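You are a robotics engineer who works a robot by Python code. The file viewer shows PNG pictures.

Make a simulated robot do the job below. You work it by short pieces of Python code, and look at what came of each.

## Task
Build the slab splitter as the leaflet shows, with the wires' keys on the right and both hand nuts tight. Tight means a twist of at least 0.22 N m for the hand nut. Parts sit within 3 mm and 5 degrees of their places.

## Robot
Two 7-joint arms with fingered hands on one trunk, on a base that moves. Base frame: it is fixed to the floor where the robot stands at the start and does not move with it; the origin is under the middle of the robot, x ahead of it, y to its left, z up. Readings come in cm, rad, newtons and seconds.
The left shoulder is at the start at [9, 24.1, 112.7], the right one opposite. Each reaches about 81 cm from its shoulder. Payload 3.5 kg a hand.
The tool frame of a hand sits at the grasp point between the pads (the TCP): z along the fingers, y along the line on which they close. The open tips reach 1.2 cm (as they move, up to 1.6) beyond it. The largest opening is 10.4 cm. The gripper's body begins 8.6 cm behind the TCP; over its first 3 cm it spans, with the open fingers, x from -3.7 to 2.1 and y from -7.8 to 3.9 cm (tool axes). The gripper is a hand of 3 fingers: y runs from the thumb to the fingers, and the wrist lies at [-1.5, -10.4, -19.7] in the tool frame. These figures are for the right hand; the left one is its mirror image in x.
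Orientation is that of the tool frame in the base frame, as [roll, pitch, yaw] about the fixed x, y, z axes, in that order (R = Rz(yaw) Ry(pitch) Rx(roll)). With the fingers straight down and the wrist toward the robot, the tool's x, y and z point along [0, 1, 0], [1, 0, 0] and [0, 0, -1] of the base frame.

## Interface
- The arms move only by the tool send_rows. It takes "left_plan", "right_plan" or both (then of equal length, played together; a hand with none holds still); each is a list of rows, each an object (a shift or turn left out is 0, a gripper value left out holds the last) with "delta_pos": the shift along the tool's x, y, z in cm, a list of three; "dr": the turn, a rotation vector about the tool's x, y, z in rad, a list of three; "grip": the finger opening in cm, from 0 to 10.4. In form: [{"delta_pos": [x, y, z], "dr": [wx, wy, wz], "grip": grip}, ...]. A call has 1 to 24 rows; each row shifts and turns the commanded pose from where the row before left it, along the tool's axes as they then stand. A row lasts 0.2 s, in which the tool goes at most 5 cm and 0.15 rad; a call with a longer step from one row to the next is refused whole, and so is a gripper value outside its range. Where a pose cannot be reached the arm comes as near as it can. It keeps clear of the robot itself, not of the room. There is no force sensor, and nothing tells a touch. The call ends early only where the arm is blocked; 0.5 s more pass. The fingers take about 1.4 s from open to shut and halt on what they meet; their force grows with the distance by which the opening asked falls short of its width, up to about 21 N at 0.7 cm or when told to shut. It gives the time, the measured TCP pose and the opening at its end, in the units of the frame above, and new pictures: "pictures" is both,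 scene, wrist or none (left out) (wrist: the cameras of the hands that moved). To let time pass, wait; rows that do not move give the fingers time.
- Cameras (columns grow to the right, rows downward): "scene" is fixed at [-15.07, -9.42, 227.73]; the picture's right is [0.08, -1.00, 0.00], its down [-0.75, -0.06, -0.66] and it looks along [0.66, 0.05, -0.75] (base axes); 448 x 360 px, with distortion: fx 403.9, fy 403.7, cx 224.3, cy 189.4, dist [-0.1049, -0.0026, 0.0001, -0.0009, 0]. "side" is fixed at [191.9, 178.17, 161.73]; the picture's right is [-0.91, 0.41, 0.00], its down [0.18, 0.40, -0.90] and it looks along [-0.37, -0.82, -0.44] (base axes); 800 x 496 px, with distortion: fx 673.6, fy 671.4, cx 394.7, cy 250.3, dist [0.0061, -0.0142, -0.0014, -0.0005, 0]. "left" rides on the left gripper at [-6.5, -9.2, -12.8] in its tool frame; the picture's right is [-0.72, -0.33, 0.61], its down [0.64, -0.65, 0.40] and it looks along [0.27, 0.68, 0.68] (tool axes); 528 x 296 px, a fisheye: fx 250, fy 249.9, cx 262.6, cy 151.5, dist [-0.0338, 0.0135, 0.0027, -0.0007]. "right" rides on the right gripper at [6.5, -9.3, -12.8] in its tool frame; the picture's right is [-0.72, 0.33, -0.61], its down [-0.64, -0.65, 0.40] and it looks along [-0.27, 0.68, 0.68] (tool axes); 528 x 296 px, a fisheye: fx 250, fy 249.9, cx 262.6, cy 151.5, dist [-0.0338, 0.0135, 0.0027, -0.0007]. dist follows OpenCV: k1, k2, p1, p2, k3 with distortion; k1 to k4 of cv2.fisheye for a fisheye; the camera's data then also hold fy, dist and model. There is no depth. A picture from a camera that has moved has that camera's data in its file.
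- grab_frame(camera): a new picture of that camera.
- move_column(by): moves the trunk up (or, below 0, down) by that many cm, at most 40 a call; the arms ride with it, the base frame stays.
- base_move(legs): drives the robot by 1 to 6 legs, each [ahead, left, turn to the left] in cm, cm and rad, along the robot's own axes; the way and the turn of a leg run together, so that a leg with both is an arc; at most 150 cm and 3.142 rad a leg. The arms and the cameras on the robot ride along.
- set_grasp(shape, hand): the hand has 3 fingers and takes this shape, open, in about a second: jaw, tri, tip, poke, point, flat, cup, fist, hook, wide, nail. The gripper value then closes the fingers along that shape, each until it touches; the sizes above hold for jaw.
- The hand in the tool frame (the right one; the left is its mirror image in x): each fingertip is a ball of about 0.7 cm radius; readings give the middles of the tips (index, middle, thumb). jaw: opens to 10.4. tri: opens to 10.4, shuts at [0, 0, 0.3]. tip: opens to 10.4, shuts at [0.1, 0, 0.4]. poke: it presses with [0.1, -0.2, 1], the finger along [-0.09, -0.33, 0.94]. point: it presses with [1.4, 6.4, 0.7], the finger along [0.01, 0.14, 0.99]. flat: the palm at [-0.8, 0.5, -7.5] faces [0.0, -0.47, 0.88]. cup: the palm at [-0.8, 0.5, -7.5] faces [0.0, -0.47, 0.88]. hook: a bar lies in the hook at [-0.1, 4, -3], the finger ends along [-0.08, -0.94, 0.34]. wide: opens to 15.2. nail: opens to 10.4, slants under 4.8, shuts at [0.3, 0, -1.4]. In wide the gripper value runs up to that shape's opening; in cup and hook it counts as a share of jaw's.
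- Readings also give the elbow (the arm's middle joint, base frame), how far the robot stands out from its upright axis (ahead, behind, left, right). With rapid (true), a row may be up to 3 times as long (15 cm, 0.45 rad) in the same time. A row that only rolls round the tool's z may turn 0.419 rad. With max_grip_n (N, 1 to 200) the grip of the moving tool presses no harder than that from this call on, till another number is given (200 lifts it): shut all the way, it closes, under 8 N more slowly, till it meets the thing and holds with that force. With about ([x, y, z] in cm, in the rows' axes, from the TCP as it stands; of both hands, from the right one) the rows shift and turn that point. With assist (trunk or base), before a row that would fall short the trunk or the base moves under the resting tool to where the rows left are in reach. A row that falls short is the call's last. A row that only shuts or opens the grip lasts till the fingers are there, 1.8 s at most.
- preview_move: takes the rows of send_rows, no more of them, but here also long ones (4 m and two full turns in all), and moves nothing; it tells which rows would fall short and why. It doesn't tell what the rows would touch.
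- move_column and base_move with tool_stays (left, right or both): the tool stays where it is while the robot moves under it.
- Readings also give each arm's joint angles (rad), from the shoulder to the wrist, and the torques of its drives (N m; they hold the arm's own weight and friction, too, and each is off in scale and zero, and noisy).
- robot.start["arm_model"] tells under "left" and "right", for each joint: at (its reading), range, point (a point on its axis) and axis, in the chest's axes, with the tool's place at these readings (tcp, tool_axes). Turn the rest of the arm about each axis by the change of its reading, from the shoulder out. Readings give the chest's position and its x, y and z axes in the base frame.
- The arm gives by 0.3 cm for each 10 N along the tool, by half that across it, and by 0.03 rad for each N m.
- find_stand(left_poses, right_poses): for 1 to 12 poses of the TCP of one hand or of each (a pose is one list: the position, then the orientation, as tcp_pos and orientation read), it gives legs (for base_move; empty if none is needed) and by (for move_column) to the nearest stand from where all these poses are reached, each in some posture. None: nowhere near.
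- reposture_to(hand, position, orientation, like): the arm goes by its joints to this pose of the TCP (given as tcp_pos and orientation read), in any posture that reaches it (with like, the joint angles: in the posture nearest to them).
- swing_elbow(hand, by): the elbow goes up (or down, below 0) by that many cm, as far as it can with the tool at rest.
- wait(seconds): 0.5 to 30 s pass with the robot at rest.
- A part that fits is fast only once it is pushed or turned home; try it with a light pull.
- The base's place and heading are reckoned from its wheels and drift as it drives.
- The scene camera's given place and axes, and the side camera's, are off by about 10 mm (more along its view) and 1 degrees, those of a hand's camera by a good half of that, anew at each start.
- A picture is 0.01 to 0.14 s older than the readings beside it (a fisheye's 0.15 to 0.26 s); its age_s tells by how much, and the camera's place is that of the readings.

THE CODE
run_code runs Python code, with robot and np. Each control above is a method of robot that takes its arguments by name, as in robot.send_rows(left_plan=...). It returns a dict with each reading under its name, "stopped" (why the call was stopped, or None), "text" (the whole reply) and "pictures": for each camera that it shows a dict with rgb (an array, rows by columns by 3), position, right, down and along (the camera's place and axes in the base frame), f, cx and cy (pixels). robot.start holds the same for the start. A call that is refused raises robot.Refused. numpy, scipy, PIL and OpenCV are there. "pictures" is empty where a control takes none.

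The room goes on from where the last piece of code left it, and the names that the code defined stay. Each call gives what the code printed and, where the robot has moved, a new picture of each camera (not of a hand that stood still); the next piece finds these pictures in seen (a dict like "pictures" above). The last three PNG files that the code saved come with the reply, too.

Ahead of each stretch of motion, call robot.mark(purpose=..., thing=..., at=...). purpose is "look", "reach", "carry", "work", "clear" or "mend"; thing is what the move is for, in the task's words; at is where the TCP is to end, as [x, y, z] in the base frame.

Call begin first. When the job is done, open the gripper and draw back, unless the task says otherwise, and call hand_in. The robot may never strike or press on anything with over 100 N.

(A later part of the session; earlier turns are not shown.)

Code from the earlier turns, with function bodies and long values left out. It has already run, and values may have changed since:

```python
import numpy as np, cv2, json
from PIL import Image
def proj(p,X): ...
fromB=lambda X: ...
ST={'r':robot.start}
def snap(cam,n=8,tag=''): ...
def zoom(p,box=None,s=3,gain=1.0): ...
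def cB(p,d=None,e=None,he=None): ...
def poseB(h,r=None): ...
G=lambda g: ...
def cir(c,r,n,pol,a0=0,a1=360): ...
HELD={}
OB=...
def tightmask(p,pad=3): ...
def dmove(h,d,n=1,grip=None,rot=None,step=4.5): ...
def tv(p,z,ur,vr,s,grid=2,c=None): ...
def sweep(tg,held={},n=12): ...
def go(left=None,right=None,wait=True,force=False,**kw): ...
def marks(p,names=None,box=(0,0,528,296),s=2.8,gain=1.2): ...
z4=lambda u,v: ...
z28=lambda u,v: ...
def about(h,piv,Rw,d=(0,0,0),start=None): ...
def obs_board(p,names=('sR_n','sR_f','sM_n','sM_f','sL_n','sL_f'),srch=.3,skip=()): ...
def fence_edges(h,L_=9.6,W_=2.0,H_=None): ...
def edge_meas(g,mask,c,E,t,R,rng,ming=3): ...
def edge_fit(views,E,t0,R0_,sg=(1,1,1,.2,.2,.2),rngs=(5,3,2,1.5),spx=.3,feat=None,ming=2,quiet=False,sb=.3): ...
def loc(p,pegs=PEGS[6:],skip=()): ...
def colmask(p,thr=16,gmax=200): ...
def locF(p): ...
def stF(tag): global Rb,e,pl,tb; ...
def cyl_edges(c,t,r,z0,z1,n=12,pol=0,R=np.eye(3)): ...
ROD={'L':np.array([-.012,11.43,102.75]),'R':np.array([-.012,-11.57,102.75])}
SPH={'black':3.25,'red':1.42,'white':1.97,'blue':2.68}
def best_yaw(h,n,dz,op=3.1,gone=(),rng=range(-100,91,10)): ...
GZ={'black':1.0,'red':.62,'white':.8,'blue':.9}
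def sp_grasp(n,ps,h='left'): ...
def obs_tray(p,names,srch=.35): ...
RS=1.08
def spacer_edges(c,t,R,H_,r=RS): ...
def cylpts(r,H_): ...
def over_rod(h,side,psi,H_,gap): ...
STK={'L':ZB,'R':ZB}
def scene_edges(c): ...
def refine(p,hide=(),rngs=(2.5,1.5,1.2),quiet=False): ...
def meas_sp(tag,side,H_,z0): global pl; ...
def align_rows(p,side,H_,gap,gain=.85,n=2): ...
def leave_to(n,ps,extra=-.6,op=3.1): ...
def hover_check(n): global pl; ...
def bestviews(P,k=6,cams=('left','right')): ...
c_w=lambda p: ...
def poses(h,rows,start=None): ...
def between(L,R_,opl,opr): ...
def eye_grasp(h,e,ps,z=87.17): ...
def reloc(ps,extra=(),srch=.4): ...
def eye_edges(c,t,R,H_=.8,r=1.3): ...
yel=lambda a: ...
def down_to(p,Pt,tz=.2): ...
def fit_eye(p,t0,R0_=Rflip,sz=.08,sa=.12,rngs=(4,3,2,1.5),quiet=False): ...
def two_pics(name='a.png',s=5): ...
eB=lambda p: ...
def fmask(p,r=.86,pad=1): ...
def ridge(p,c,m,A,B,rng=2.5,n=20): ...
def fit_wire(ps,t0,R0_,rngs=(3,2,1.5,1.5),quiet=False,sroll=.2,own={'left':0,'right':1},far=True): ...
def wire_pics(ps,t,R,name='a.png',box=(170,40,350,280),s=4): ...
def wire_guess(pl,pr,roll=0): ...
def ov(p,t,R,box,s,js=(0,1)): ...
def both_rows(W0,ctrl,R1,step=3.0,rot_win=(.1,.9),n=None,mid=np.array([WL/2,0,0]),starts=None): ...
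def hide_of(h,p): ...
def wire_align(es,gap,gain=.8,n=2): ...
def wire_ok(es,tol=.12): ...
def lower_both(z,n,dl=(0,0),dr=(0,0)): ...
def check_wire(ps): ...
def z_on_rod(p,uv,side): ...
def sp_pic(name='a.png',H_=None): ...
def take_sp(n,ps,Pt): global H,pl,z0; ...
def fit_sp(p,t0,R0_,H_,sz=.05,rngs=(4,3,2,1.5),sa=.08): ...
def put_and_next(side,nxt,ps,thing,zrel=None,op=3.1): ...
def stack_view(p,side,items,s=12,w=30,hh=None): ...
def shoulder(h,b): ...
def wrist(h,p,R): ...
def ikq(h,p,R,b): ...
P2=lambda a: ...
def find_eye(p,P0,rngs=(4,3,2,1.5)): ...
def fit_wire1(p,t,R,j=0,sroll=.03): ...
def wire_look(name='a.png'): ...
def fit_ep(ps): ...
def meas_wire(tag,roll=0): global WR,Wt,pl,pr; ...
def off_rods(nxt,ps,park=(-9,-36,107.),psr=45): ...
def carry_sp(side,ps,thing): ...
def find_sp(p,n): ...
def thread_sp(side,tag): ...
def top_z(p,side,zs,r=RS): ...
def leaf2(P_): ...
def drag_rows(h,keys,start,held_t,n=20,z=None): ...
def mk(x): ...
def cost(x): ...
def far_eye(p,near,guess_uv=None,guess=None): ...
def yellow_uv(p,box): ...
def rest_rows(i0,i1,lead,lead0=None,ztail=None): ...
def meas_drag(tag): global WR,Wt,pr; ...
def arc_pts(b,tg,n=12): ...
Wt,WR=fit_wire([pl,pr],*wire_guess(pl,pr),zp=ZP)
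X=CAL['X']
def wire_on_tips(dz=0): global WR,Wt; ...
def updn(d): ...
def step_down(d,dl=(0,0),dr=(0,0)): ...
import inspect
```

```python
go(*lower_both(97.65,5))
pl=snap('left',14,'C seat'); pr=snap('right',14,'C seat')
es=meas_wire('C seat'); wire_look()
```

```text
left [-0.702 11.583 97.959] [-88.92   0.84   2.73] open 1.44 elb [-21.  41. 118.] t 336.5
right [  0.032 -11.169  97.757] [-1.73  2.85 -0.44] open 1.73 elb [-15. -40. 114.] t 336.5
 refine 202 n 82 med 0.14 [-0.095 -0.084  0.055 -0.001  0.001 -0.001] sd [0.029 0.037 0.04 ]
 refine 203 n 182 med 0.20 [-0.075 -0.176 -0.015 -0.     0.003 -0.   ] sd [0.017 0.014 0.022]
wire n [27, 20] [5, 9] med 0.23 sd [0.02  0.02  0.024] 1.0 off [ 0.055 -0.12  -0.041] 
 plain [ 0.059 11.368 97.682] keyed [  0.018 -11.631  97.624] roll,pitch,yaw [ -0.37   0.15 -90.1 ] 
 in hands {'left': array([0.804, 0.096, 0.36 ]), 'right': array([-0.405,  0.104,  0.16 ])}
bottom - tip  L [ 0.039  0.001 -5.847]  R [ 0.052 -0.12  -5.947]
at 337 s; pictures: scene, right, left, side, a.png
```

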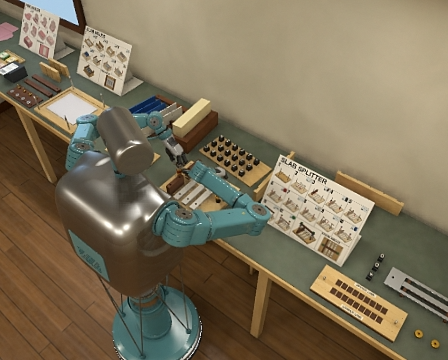

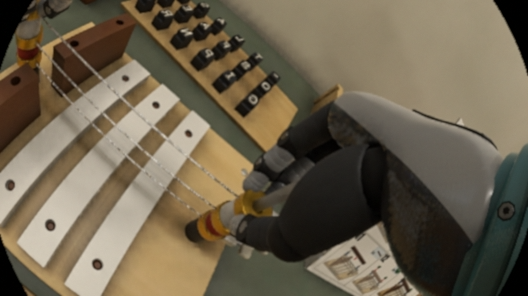

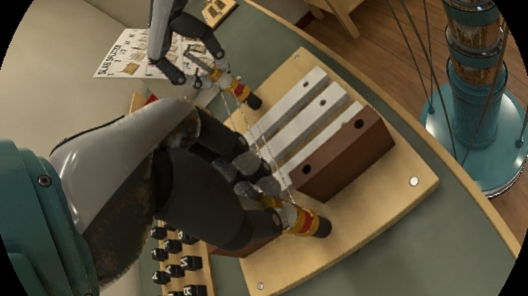

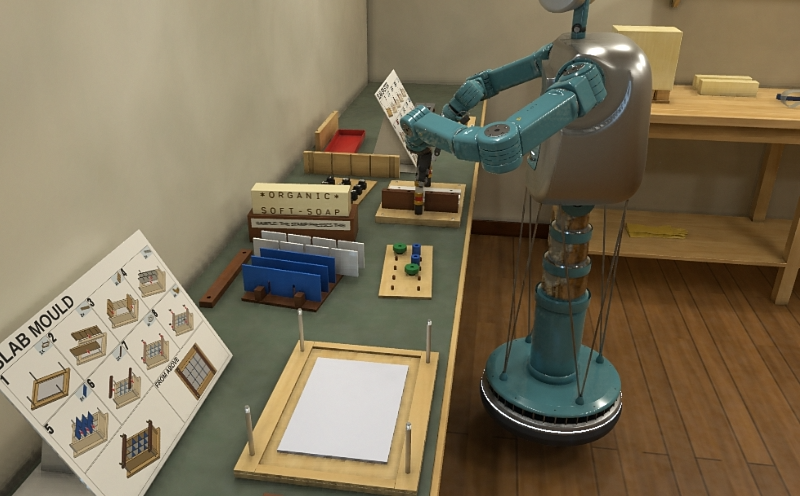

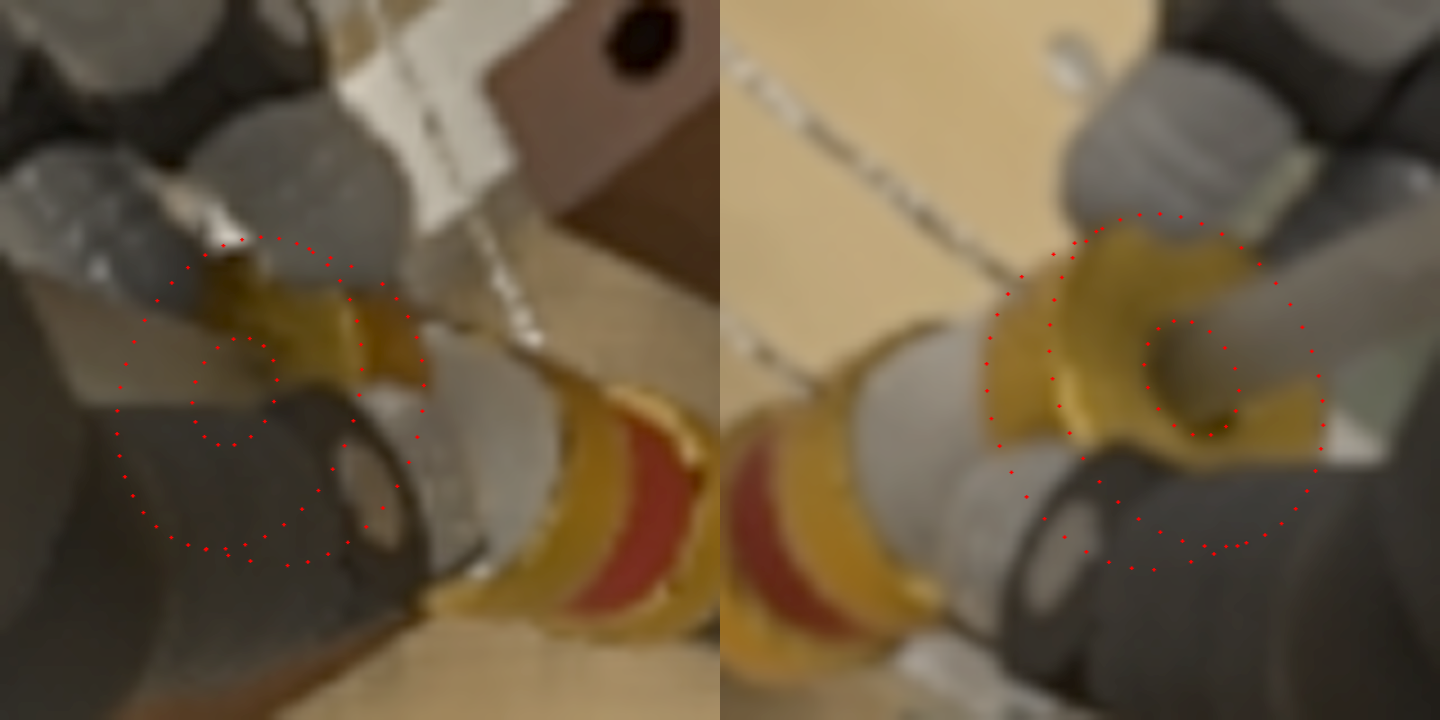

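```python
print(poseB('left')[0],poseB('right')[0],ST['r']['left_opening'],ST['r']['right_opening'])
p,R=poseB('left')
robot.mark(purpose='clear',thing='wire',at=list(fromB(np.array([p[0],p[1],104.8]))))
go(G(3.1),G(3.3))
STK['L']=STK['R']=97.45
pl=snap('left',14,'C free2'); pr=snap('right',14,'C free2')
Wt,WR=check_wire([pl,pr]); wire_look()
print(list(OB.keys()))
for n,gone in(('blue1',()),('blue2',()),('blue2',('blue1',)),('blue1',('blue2',))):
    print(n,gone,[(a,round(float(b),2),c) for a,b,c in best_yaw('left',n,GZ['blue'],gone=gone)])
print(GZ,SPH)
```

```text
[-0.702 11.583 97.959] [  0.032 -11.169  97.757] 1.44 1.73
left [-0.576 11.684 97.924] [-88.74   0.91   2.95] open 3.37 elb [-21.  41. 118.] t 338.4
right [ -0.029 -11.166  97.556] [-1.51  2.64 -0.56] open 3.29 elb [-15. -40. 114.] t 338.4
 refine 204 n 109 med 0.14 [-0.165 -0.124  0.03  -0.     0.001 -0.   ] sd [0.025 0.028 0.037]
 refine 205 n 184 med 0.19 [-0.084 -0.195  0.043  0.     0.002 -0.001] sd [0.015 0.012 0.021]
wire n [48, 23] [5, 10] med 0.22 sd [0.024 0.019 0.038] 0.7 off [-0.023 -0.072  0.09 ] 
 plain [-0.107 11.447 97.772] keyed [ -0.09  -11.553  97.751] roll,pitch,yaw [  0.44   0.05 -89.96] 
 in hands {}
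['table', 'wall', 'board', 'rodL', 'rodR', 'leaflet', 'leafsup', 'leaffoot', 'leaflet2', 'leaf2foot', 'mouldside', 'letters', 'soap', 'divid', 'mould', 'mrod1', 'mrod2', 'mrod3', 'mrod4', 'tray', 'stamp', 'redtray', 'mouldside2', 'loose', 'slatM', 'slatL', 'slatR', 'fenceF', 'fenceN', 'tp0', 'tp1', 'tp2', 'tp3', 'tp4', 'tp5', 'tp6', 'tp7', 'blue1', 'blue2', 'green1', 'green2', 'rack', 'divid2']
blue1 () [(-100, -0.41, 'green2'), (-90, -0.33, 'green2'), (-80, -0.13, 'green2'), (-70, -0.09, 'tp5'), (-60, -0.09, 'tp5'), (-50, -0.01, 'tp5'), (-40, 0.22, 'tp5'), (-30, 0.54, 'tp5'), (-20, 0.89, 'tp5'), (-10, 1.24, 'tp5'), (0, 1.55, 'green2'), (10, 1.13, 'green2'), (20, 0.71, 'green2'), (30, 0.31, 'green2'), (40, -0.04, 'green2'), (50, -0.32, 'green2'), (60, -0.48, 'green2'), (70, -0.48, 'green2'), (80, -0.33, 'green2'), (90, -0.3, 'green2')]
blue2 () [(-100, 1.1, 'tp7'), (-90, 0.83, 'tp7'), (-80, 0.66, 'tp7'), (-70, 0.49, 'green1'), (-60, 0.09, 'green1'), (-50, -0.28, 'green1'), (-40, -0.57, 'green1'), (-30, -0.74, 'green1'), (-20, -0.75, 'green1'), (-10, -0.59, 'green1'), (0, -0.55, 'green1'), (10, -0.73, 'green1'), (20, -0.75, 'green1'), (30, -0.61, 'green1'), (40, -0.34, 'green1'), (50, 0.02, 'green1'), (60, 0.42, 'green1'), (70, 0.84, 'green1'), (80, 0.64, 'tp7'), (90, 0.5, 'tp7')]
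blue2 ('blue1',) [(-100, 1.1, 'tp7'), (-90, 0.83, 'tp7'), (-80, 0.66, 'tp7'), (-70, 0.49, 'green1'), (-60, 0.09, 'green1'), (-50, -0.28, 'green1'), (-40, -0.57, 'green1'), (-30, -0.74, 'green1'), (-20, -0.75, 'green1'), (-10, -0.59, 'green1'), (0, -0.55, 'green1'), (10, -0.73, 'green1'), (20, -0.75, 'green1'), (30, -0.61, 'green1'), (40, -0.34, 'green1'), (50, 0.02, 'green1'), (60, 0.42, 'green1'), (70, 0.84, 'green1'), (80, 0.64, 'tp7'), (90, 0.5, 'tp7')]
blue1 ('blue2',) [(-100, -0.41, 'green2'), (-90, -0.33, 'green2'), (-80, -0.13, 'green2'), (-70, -0.09, 'tp5'), (-60, -0.09, 'tp5'), (-50, -0.01, 'tp5'), (-40, 0.22, 'tp5'), (-30, 0.54, 'tp5'), (-20, 0.89, 'tp5'), (-10, 1.24, 'tp5'), (0, 1.55, 'green2'), (10, 1.13, 'green2'), (20, 0.71, 'green2'), (30, 0.31, 'green2'), (40, -0.04, 'green2'), (50, -0.32, 'green2'), (60, -0.48, 'green2'), (70, -0.48, 'green2'), (80, -0.33, 'green2'), (90, -0.3, 'green2')]
{'black': 1.0, 'red': 0.62, 'white': 0.8, 'blue': 0.9} {'black': 3.25, 'red': 1.42, 'white': 2.02, 'blue': 2.68}
at 338 s; pictures: scene, right, left, side, a.png
```

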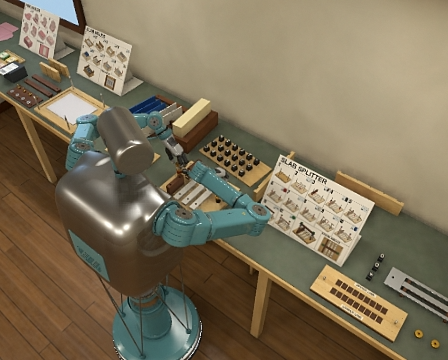

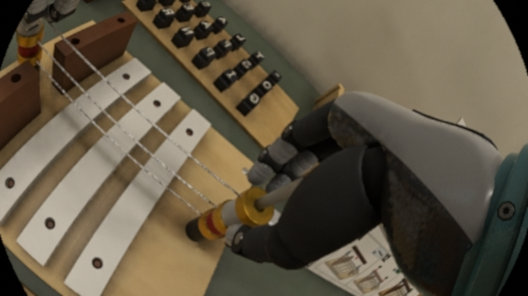

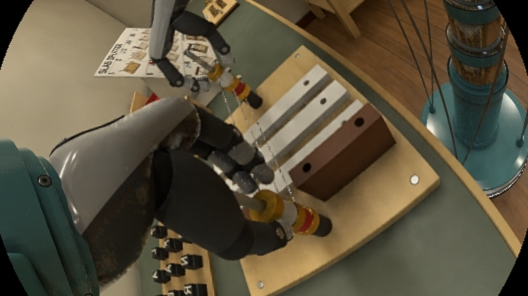

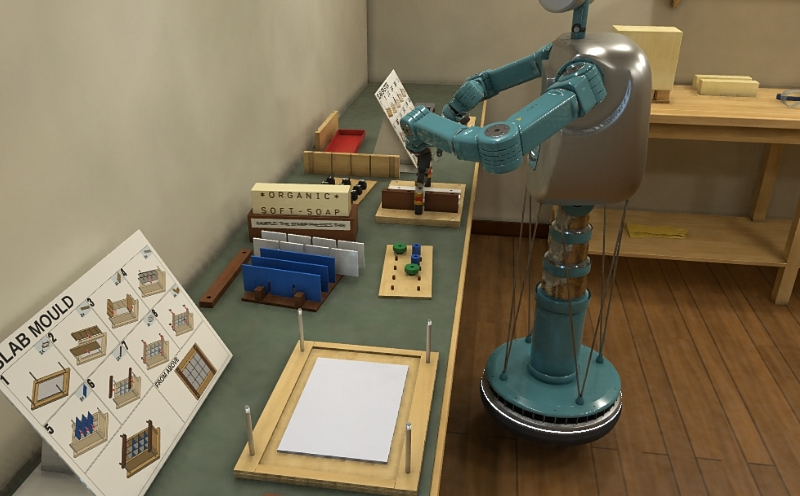

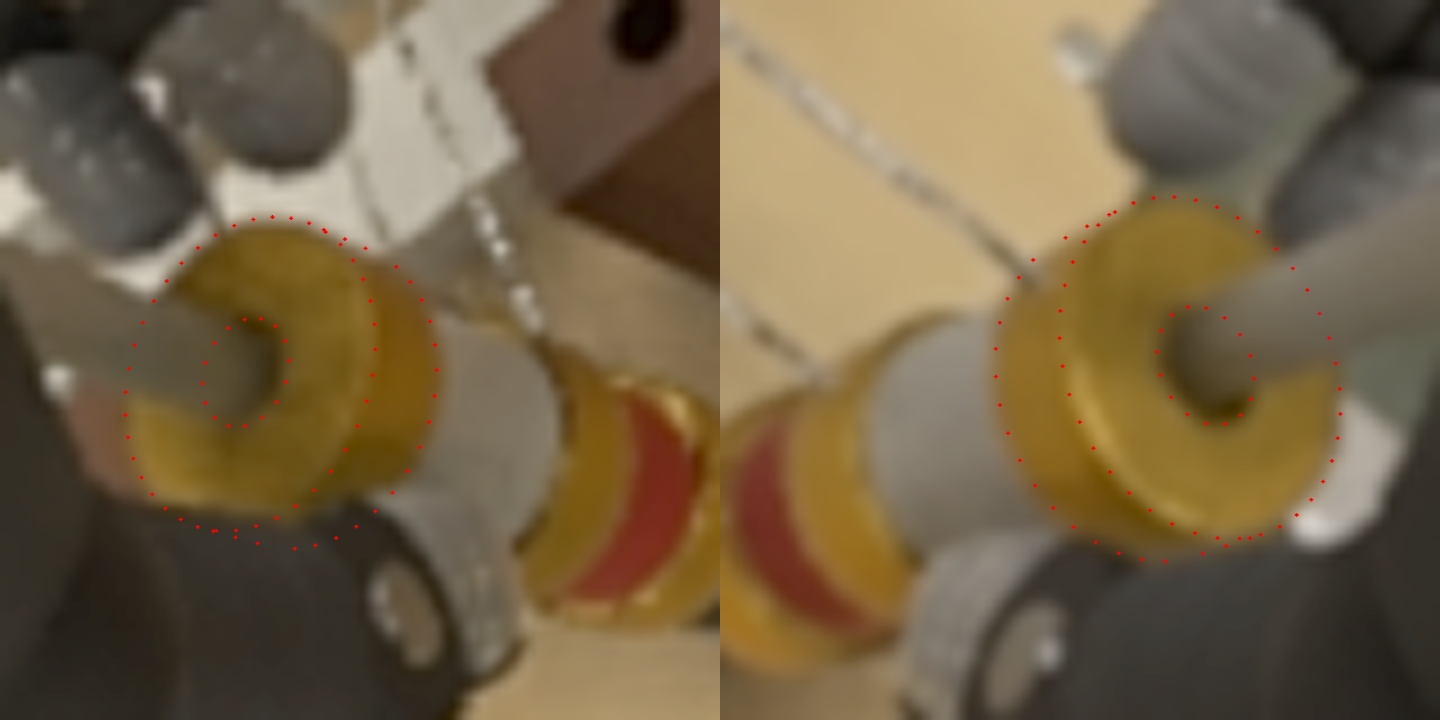

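```python
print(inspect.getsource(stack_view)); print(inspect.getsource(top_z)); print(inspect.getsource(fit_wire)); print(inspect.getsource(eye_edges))
Image.fromarray(np.hstack([zoom(pl,(170,30,280,130),7,1.1),zoom(pr,(0,0,100,100),7,1.1)])).save('a.png')
Image.fromarray(np.hstack([zoom(pl,(230,165,350,255),6,1.1),zoom(pr,(170,165,290,255),6,1.1)])).save('b.png')
```

```text
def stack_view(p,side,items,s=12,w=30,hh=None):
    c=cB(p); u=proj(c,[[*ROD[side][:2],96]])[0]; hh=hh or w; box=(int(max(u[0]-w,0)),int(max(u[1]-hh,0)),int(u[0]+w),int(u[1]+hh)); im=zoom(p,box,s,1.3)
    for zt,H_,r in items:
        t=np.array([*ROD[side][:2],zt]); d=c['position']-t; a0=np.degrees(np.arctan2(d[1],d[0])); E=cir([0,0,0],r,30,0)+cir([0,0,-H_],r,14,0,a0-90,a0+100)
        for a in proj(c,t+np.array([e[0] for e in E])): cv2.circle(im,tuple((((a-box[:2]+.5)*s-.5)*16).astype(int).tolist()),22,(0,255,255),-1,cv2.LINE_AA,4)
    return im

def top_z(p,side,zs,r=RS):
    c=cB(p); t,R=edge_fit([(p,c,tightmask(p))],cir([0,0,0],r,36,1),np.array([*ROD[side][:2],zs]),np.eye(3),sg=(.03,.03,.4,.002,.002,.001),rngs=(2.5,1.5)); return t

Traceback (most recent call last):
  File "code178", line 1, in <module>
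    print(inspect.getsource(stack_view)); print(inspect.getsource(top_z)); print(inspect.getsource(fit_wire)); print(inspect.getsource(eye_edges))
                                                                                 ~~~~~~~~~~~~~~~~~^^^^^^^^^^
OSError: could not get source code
at 338 s; pictures: none, as the robot has not moved
```

```python
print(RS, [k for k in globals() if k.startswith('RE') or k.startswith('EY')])
its=[(97.45,.8,1.1),(96.65,2.02,RS),(94.63,.8,1.1),(93.83,1.42,RS),(92.41,.8,1.1)]
Image.fromarray(np.hstack([stack_view(pl,'R',its,s=12,w=32),stack_view(pl,'L',its,s=6,w=64)])).save('a.png')
Image.fromarray(stack_view(pr,'R',its,s=8,w=64)).save('b.png')
ps_=snap('side',14,'C free side')
Image.fromarray(np.hstack([stack_view(ps_,'L',[],s=16,w=24),stack_view(ps_,'L',its,s=16,w=24)])).save('c.png')
```

```text
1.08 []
at 338 s; pictures: a.png, b.png, c.png
```

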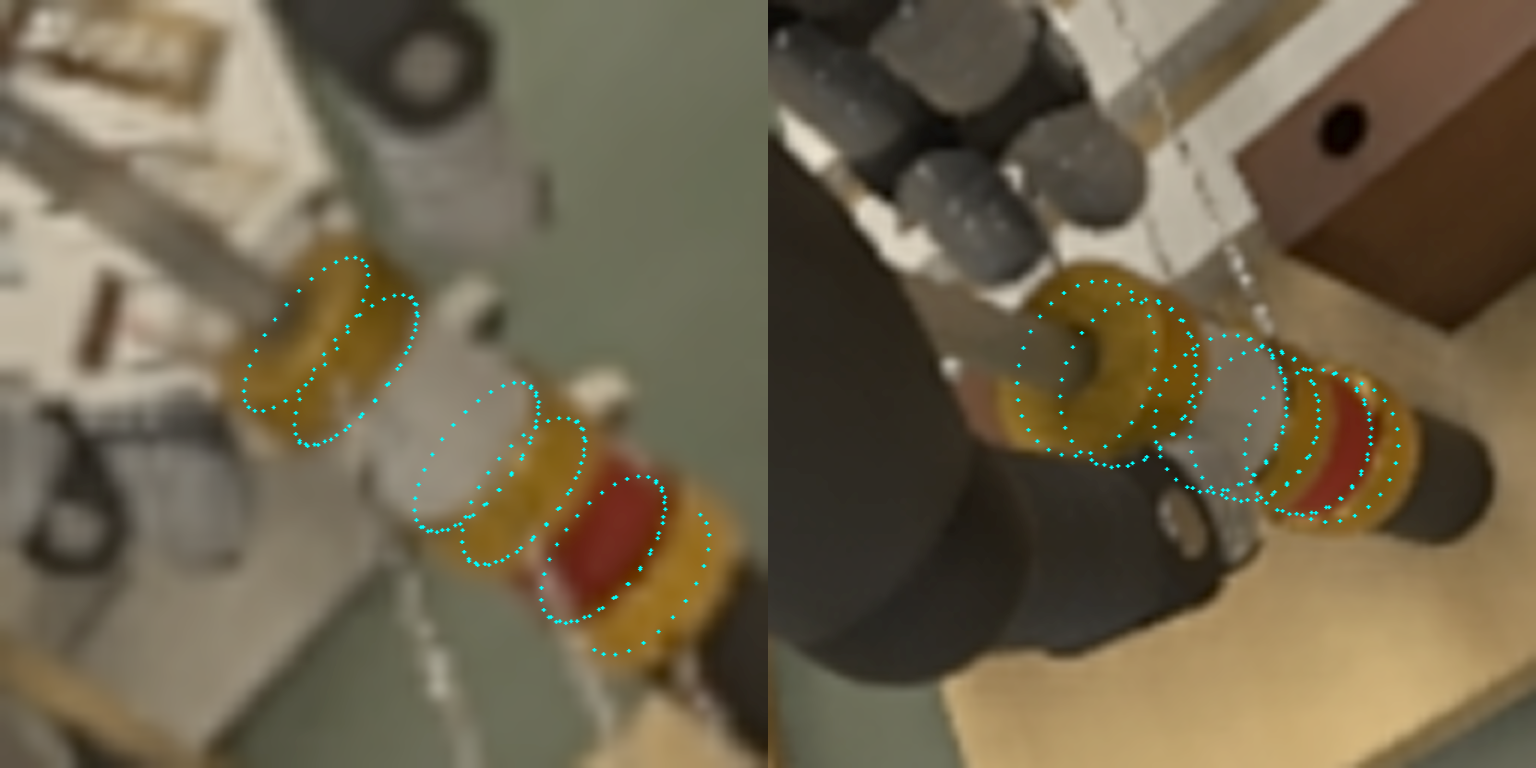

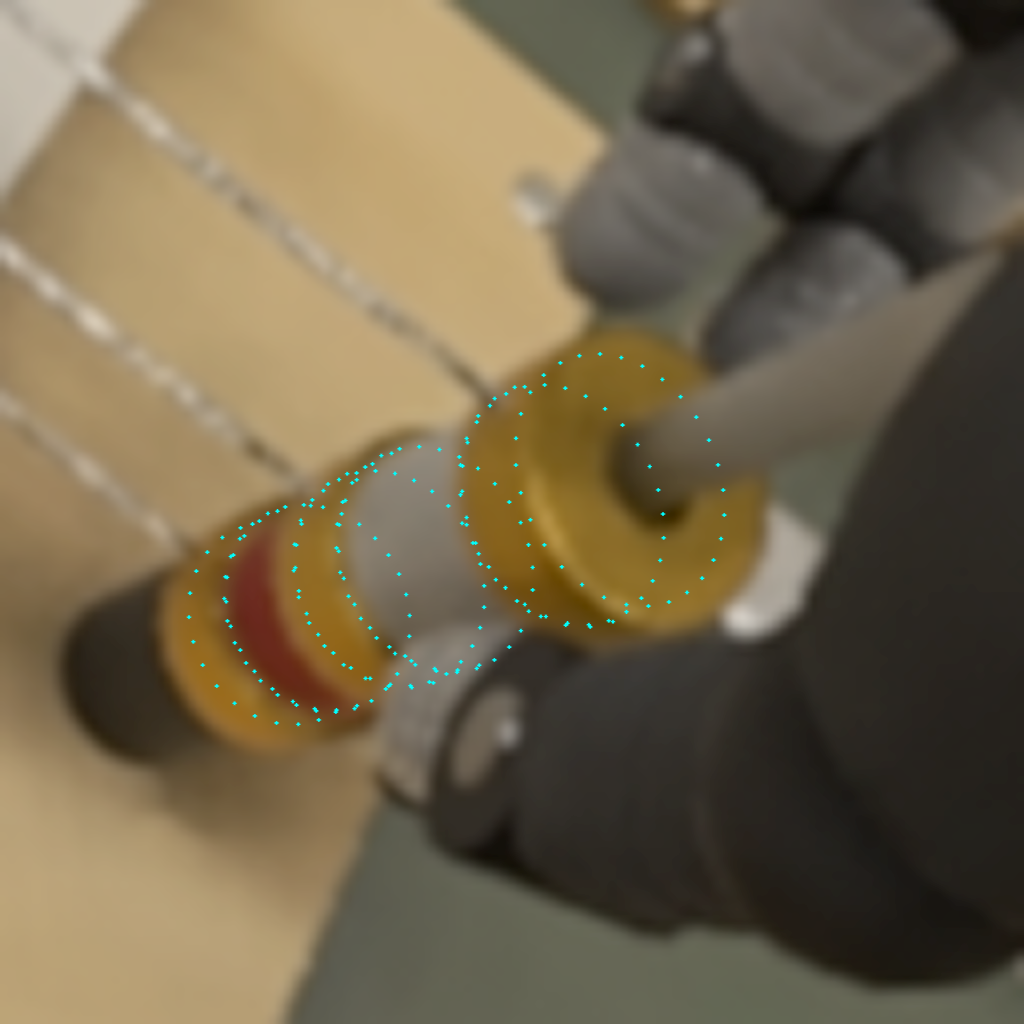

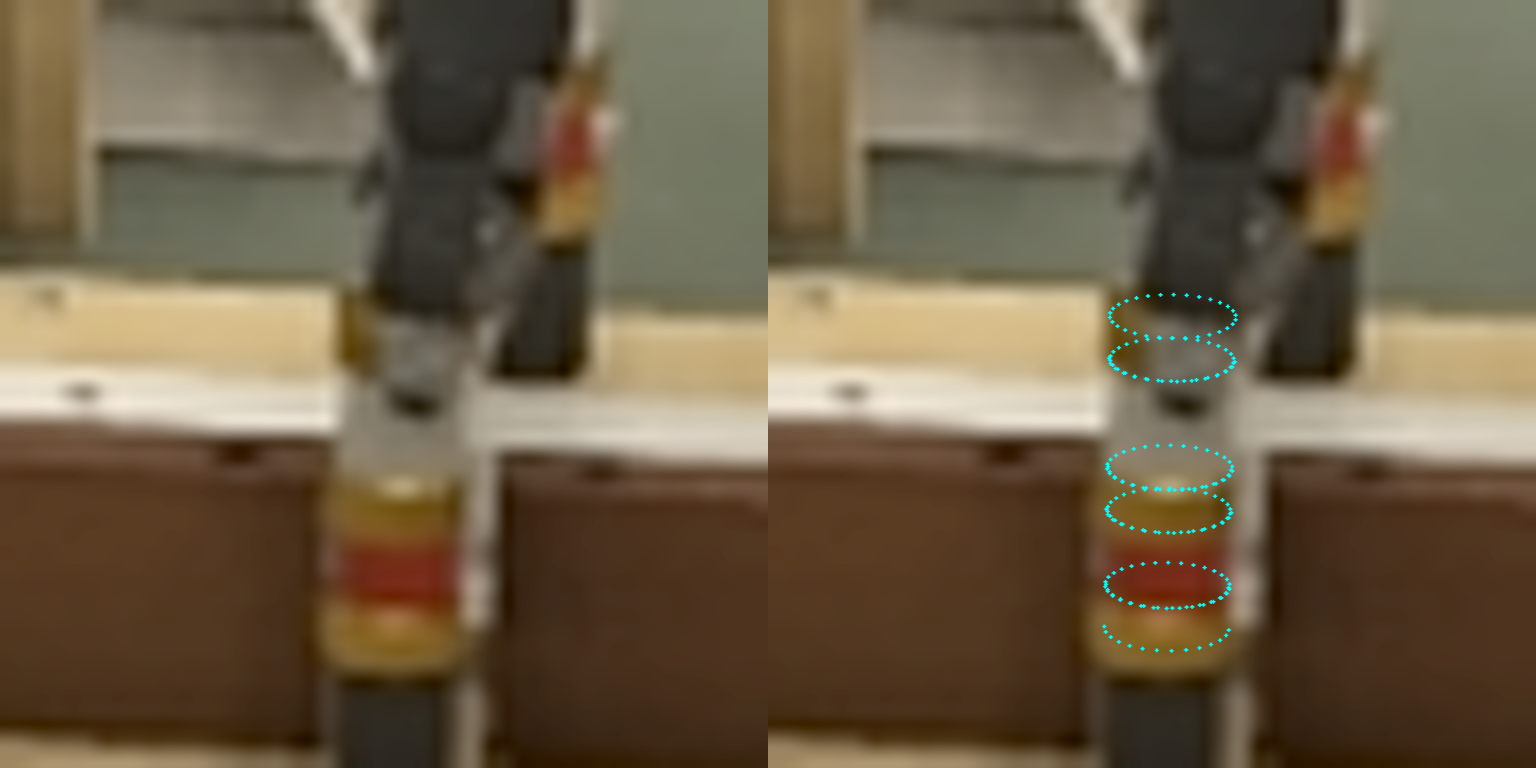

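```python
E=eye_edges.__defaults__; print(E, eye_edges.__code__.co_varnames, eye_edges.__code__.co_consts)
re_=1.27
its=[(97.45,.8,re_),(94.63,.8,re_),(92.41,.8,re_)]
def sv2(p,side,items,s=12,w=30):
    c=cB(p); u=proj(c,[[*ROD[side][:2],95]])[0]; box=(int(max(u[0]-w,0)),int(max(u[1]-w,0)),int(max(u[0]-w,0))+2*w,int(max(u[1]-w,0))+2*w); im=zoom(p,box,s,1.3)
    for zt,H_,r in items:
        t=np.array([*ROD[side][:2],zt]); d=c['position']-t; a0=np.degrees(np.arctan2(d[1],d[0])); E=cir([0,0,0],r,14,0,a0-90,a0+100)+cir([0,0,-H_],r,14,0,a0-90,a0+100)
        for a in proj(c,t+np.array([e[0] for e in E])): cv2.circle(im,tuple((((a-box[:2]+.5)*s-.5)*16).astype(int).tolist()),22,(0,255,255),-1,cv2.LINE_AA,4)
    return im
Image.fromarray(np.hstack([sv2(pl,'R',its,s=12,w=32),sv2(pl,'L',its,s=8,w=48)])).save('a.png')
Image.fromarray(np.hstack([sv2(pr,'L',its,s=12,w=32),sv2(pr,'R',its,s=8,w=48)])).save('b.png')
```

```text
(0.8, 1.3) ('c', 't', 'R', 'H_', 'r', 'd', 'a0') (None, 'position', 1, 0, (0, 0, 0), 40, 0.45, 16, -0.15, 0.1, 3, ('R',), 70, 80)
at 338 s; pictures: a.png, b.png
```

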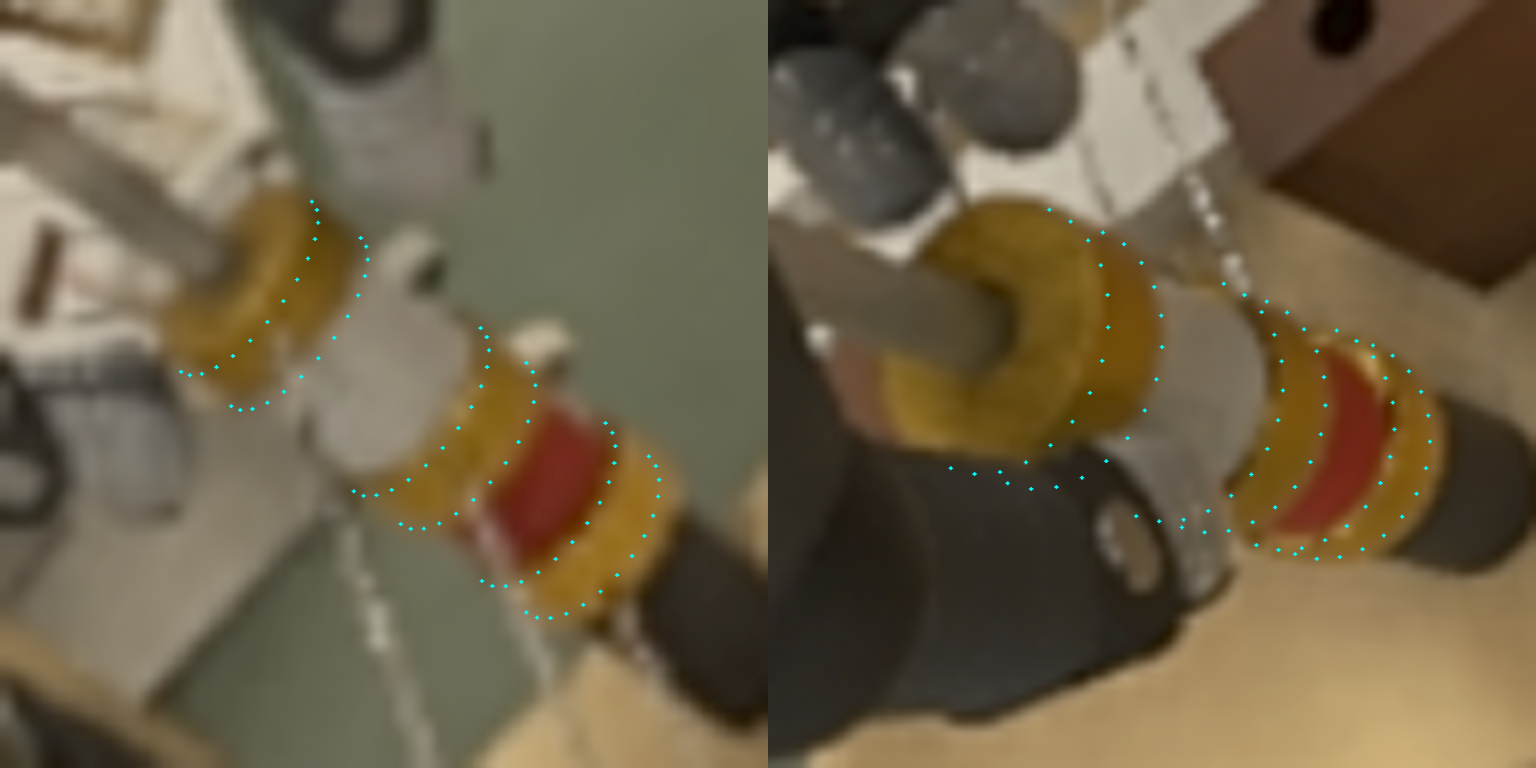

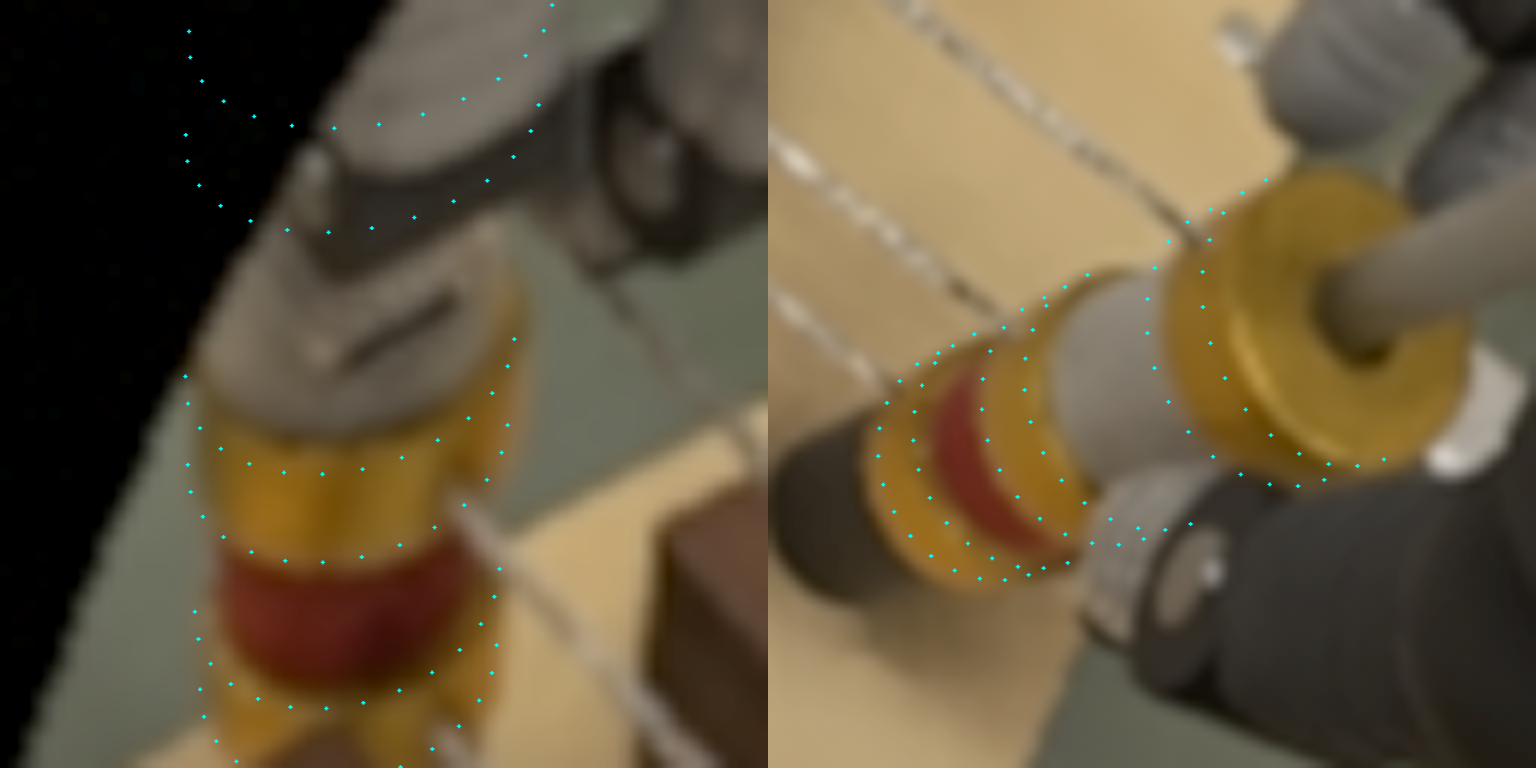

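```python
STK['L']=STK['R']=97.72
print([(a,round(float(b),2),c) for a,b,c in best_yaw('left','blue2',GZ['blue'],rng=range(-125,-89,5))])
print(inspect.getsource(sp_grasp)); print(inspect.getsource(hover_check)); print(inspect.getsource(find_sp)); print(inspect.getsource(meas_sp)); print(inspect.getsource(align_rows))
print(OB['rodL'],OB['tp7'],OB['green1'],OB['blue2'])
```

```text
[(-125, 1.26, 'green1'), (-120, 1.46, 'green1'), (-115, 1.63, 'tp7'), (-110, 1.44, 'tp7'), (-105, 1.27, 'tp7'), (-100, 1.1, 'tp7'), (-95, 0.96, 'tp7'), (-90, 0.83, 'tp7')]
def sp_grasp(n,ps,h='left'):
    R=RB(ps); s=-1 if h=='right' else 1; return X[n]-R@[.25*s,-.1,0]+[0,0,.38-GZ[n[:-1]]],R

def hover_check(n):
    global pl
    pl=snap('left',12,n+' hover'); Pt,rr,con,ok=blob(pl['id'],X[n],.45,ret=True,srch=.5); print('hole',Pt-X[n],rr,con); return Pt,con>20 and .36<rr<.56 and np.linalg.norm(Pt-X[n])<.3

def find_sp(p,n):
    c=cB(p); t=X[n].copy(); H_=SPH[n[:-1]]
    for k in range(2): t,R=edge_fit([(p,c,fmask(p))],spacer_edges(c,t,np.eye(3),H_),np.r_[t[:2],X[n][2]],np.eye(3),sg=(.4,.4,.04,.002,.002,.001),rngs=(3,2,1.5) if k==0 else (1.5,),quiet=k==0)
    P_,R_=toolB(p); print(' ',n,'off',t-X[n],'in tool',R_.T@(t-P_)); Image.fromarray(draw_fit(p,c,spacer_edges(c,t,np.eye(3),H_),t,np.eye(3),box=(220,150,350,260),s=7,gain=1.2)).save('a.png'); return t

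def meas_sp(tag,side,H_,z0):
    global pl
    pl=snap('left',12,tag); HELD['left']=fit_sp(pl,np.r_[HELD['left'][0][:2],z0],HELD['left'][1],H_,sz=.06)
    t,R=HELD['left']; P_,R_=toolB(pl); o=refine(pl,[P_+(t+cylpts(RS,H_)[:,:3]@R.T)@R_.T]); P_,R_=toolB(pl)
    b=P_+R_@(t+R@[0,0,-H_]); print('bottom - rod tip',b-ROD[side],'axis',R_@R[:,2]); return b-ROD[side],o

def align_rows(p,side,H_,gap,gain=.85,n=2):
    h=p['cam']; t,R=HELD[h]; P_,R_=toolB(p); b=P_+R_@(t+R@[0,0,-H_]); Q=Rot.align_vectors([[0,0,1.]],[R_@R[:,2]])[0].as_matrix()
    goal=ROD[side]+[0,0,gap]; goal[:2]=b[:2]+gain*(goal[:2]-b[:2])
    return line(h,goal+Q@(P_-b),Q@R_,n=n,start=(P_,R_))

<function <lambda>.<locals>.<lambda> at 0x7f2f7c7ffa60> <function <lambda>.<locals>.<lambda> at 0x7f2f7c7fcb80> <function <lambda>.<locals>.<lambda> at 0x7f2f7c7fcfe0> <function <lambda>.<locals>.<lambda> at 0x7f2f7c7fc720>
at 338 s; pictures: none, as the robot has not moved
```

```python
ps=-108
Pt,ok=off_rods('blue2',ps); print(Pt,ok, ST['r']['left_joints'] if 'left_joints' in ST['r'] else [k for k in ST['r']])
```

```text
8 [('rodL', (1.59, 0, 1)), ('blue2', (1.62, 7, 2)), ('blue1', (3.08, 7, 2)), ('green1', (3.11, 7, 2))] [('rodR', (1.98, 0, 0)), ('leaflet', (8.86, 8, 17)), ('slatR', (15.46, 0, 0)), ('board', (15.9, 0, 2))]
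left [ -0.652  11.754 104.753] [-89.02   0.8    2.83] open 3.26 elb [-21.  41. 120.] t 339.6
right [  0.012 -11.284 104.855] [-1.5   2.66 -0.54] open 3.29 elb [-13. -40. 117.] t 339.6
left [-2.81  35.091 91.593] [-108.08   -0.04   -0.1 ] open 3.26 elb [-25.  44. 119.] t 342.5
right [ -9.01  -35.886 107.088] [44.6   0.32 -0.04] open 3.29 elb [-39. -59. 128.] t 342.5
hole [0.093 0.097 0.   ] 0.43372774 38.44799
[-2.218 35.085 89.332] True ['stopped', 'text', 'time_s', 'left_tcp_pos', 'left_orientation', 'left_opening', 'left_shape', 'left_fingertips', 'left_joint angles', 'left_joint torques', 'left_elbow', 'right_tcp_pos', 'right_orientation', 'right_opening', 'right_shape', 'right_fingertips', 'right_joint angles', 'right_joint torques', 'right_elbow', 'trunk travel left (down, up)', 'robot x, y, heading', 'stands out', 'chest position', 'chest axes', 'pictures']
at 343 s; pictures: scene, right, left, side, a.png
```

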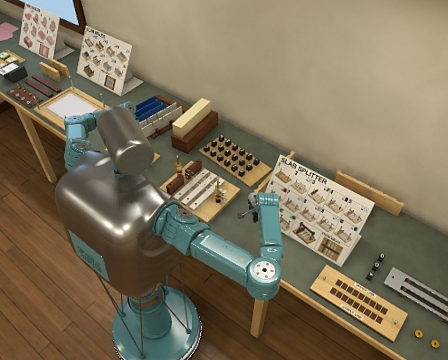

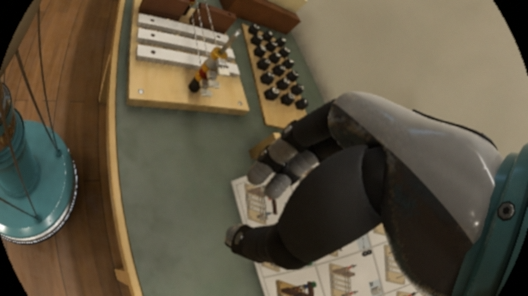

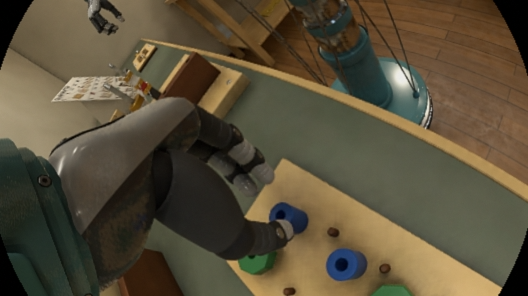

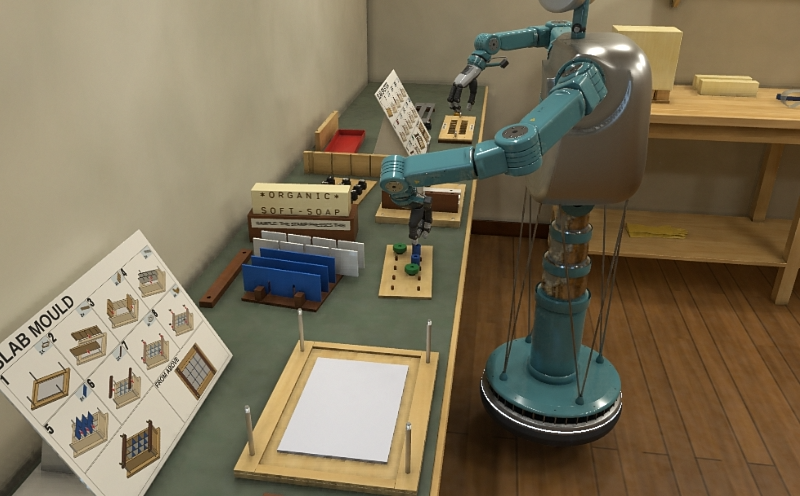

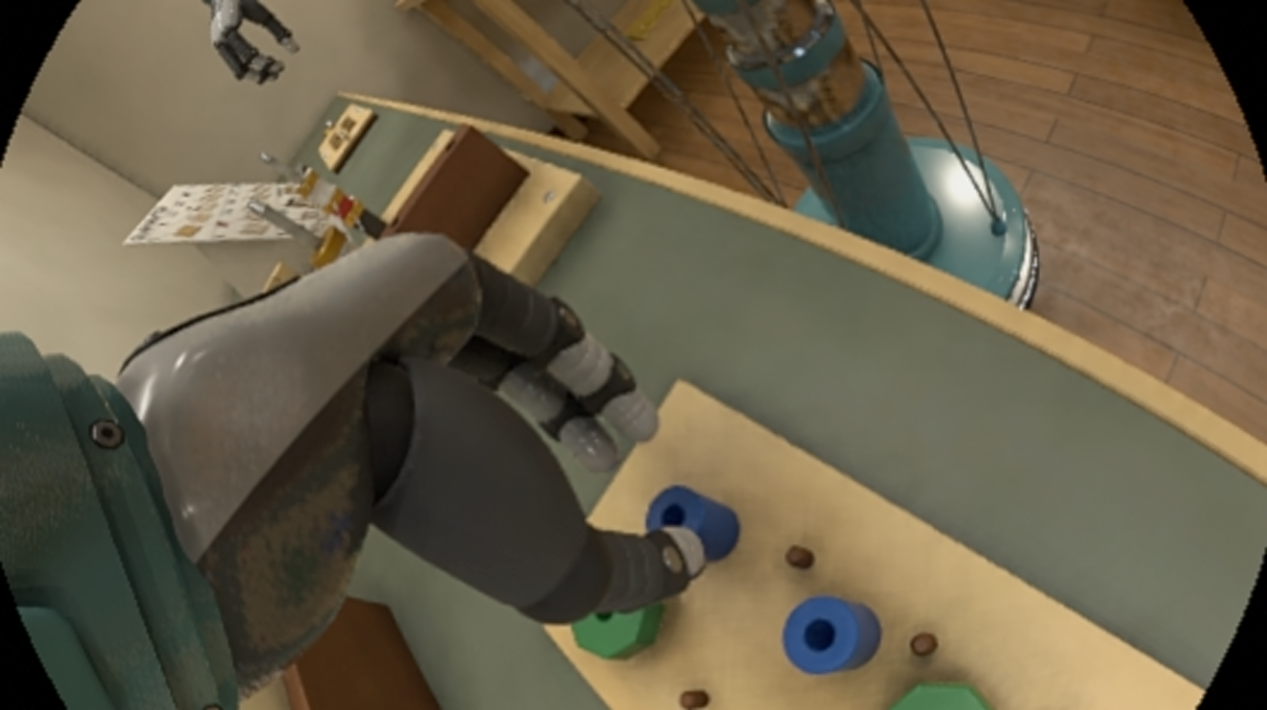

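```python
PH2=pl
t=find_sp(pl,'blue2'); print(t,Pt)
Pm=np.r_[(t[:2]+Pt[:2])/2,X['blue2'][2]]
assert np.linalg.norm(t[:2]-Pt[:2])<.15
take_sp('blue2',ps,Pm)
```

```text
fit n [49] med px 0.17 bias 0.11 sd [0.009 0.024 0.034] [0.11 0.11 0.06]
  blue2 off [ 0.116  0.06  -0.058] in tool [ 0.581 -0.184  2.37 ]
[-2.195 35.048 89.273] [-2.218 35.085 89.332]
left [-2.477 35.028 88.825] [-108.08   -0.01   -0.09] open 1.46 elb [-24.  43. 117.] t 345.3
[ 0.22  -0.108 -0.492]
fit n [56] med px 0.14 bias 0.17 sd [0.022 0.032 0.042] [0.57 0.35 0.06]
left in hand [ 0.069 -0.15  -0.473] [-0.63  1.23  0.  ] bottom [ 0.126 -0.121  2.206]
at 345 s; pictures: scene, left, side, a.png
```

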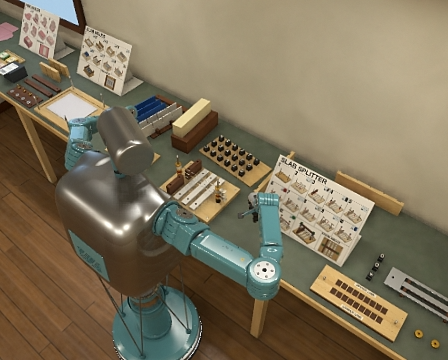

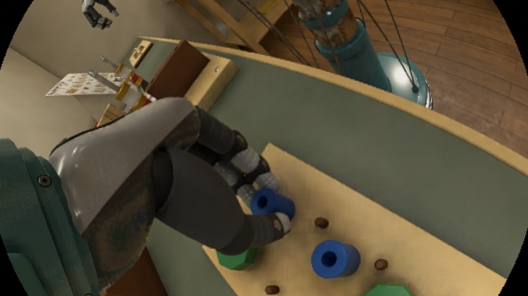

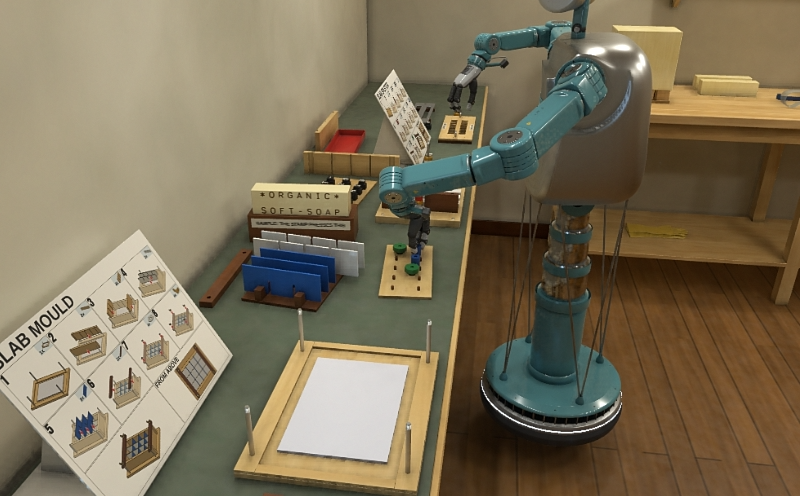

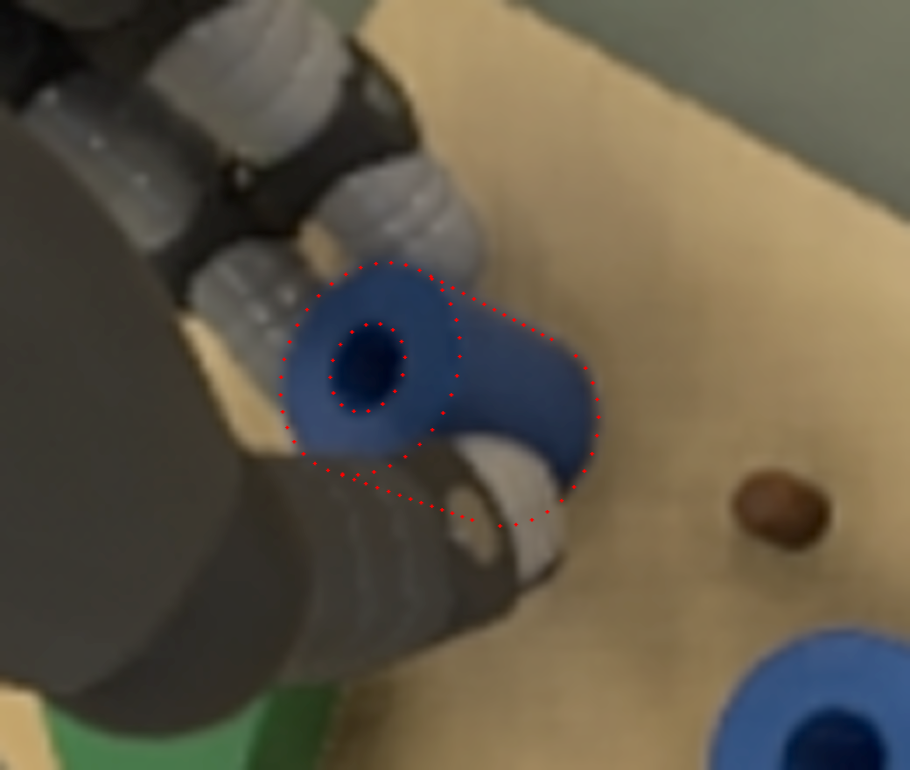

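```python
PH2b=pl
e=carry_sp('L',-5,'blue spacer')
```

```text
17 [('rodL', (1.9, 14, 31)), ('green1', (2.19, 0, 23)), ('tp7', (3.44, 0, 29)), ('blue1', (4.18, 0, 2))] 36.4
left [  0.16   11.461 105.723] [-5.18 -0.49 -1.06] open 1.23 elb [-19.  40. 121.] t 349.7
fit n [53] med px 0.17 bias 0.18 sd [0.024 0.035 0.048] [0.67 0.43 0.06]
left in hand [ 0.055 -0.167 -0.444] [ 1.08  2.39 -0.02] bottom [ 0.167 -0.217  2.233]
 refine 209 n 221 med 0.16 [ 0.04  -0.284  0.01  -0.002  0.001 -0.002] sd [0.021 0.018 0.029]
bottom - rod tip [ 0.006 -0.127  0.761] axis [ 0.027 -0.023  0.999]
at 350 s; pictures: scene, left, side, a.png
```

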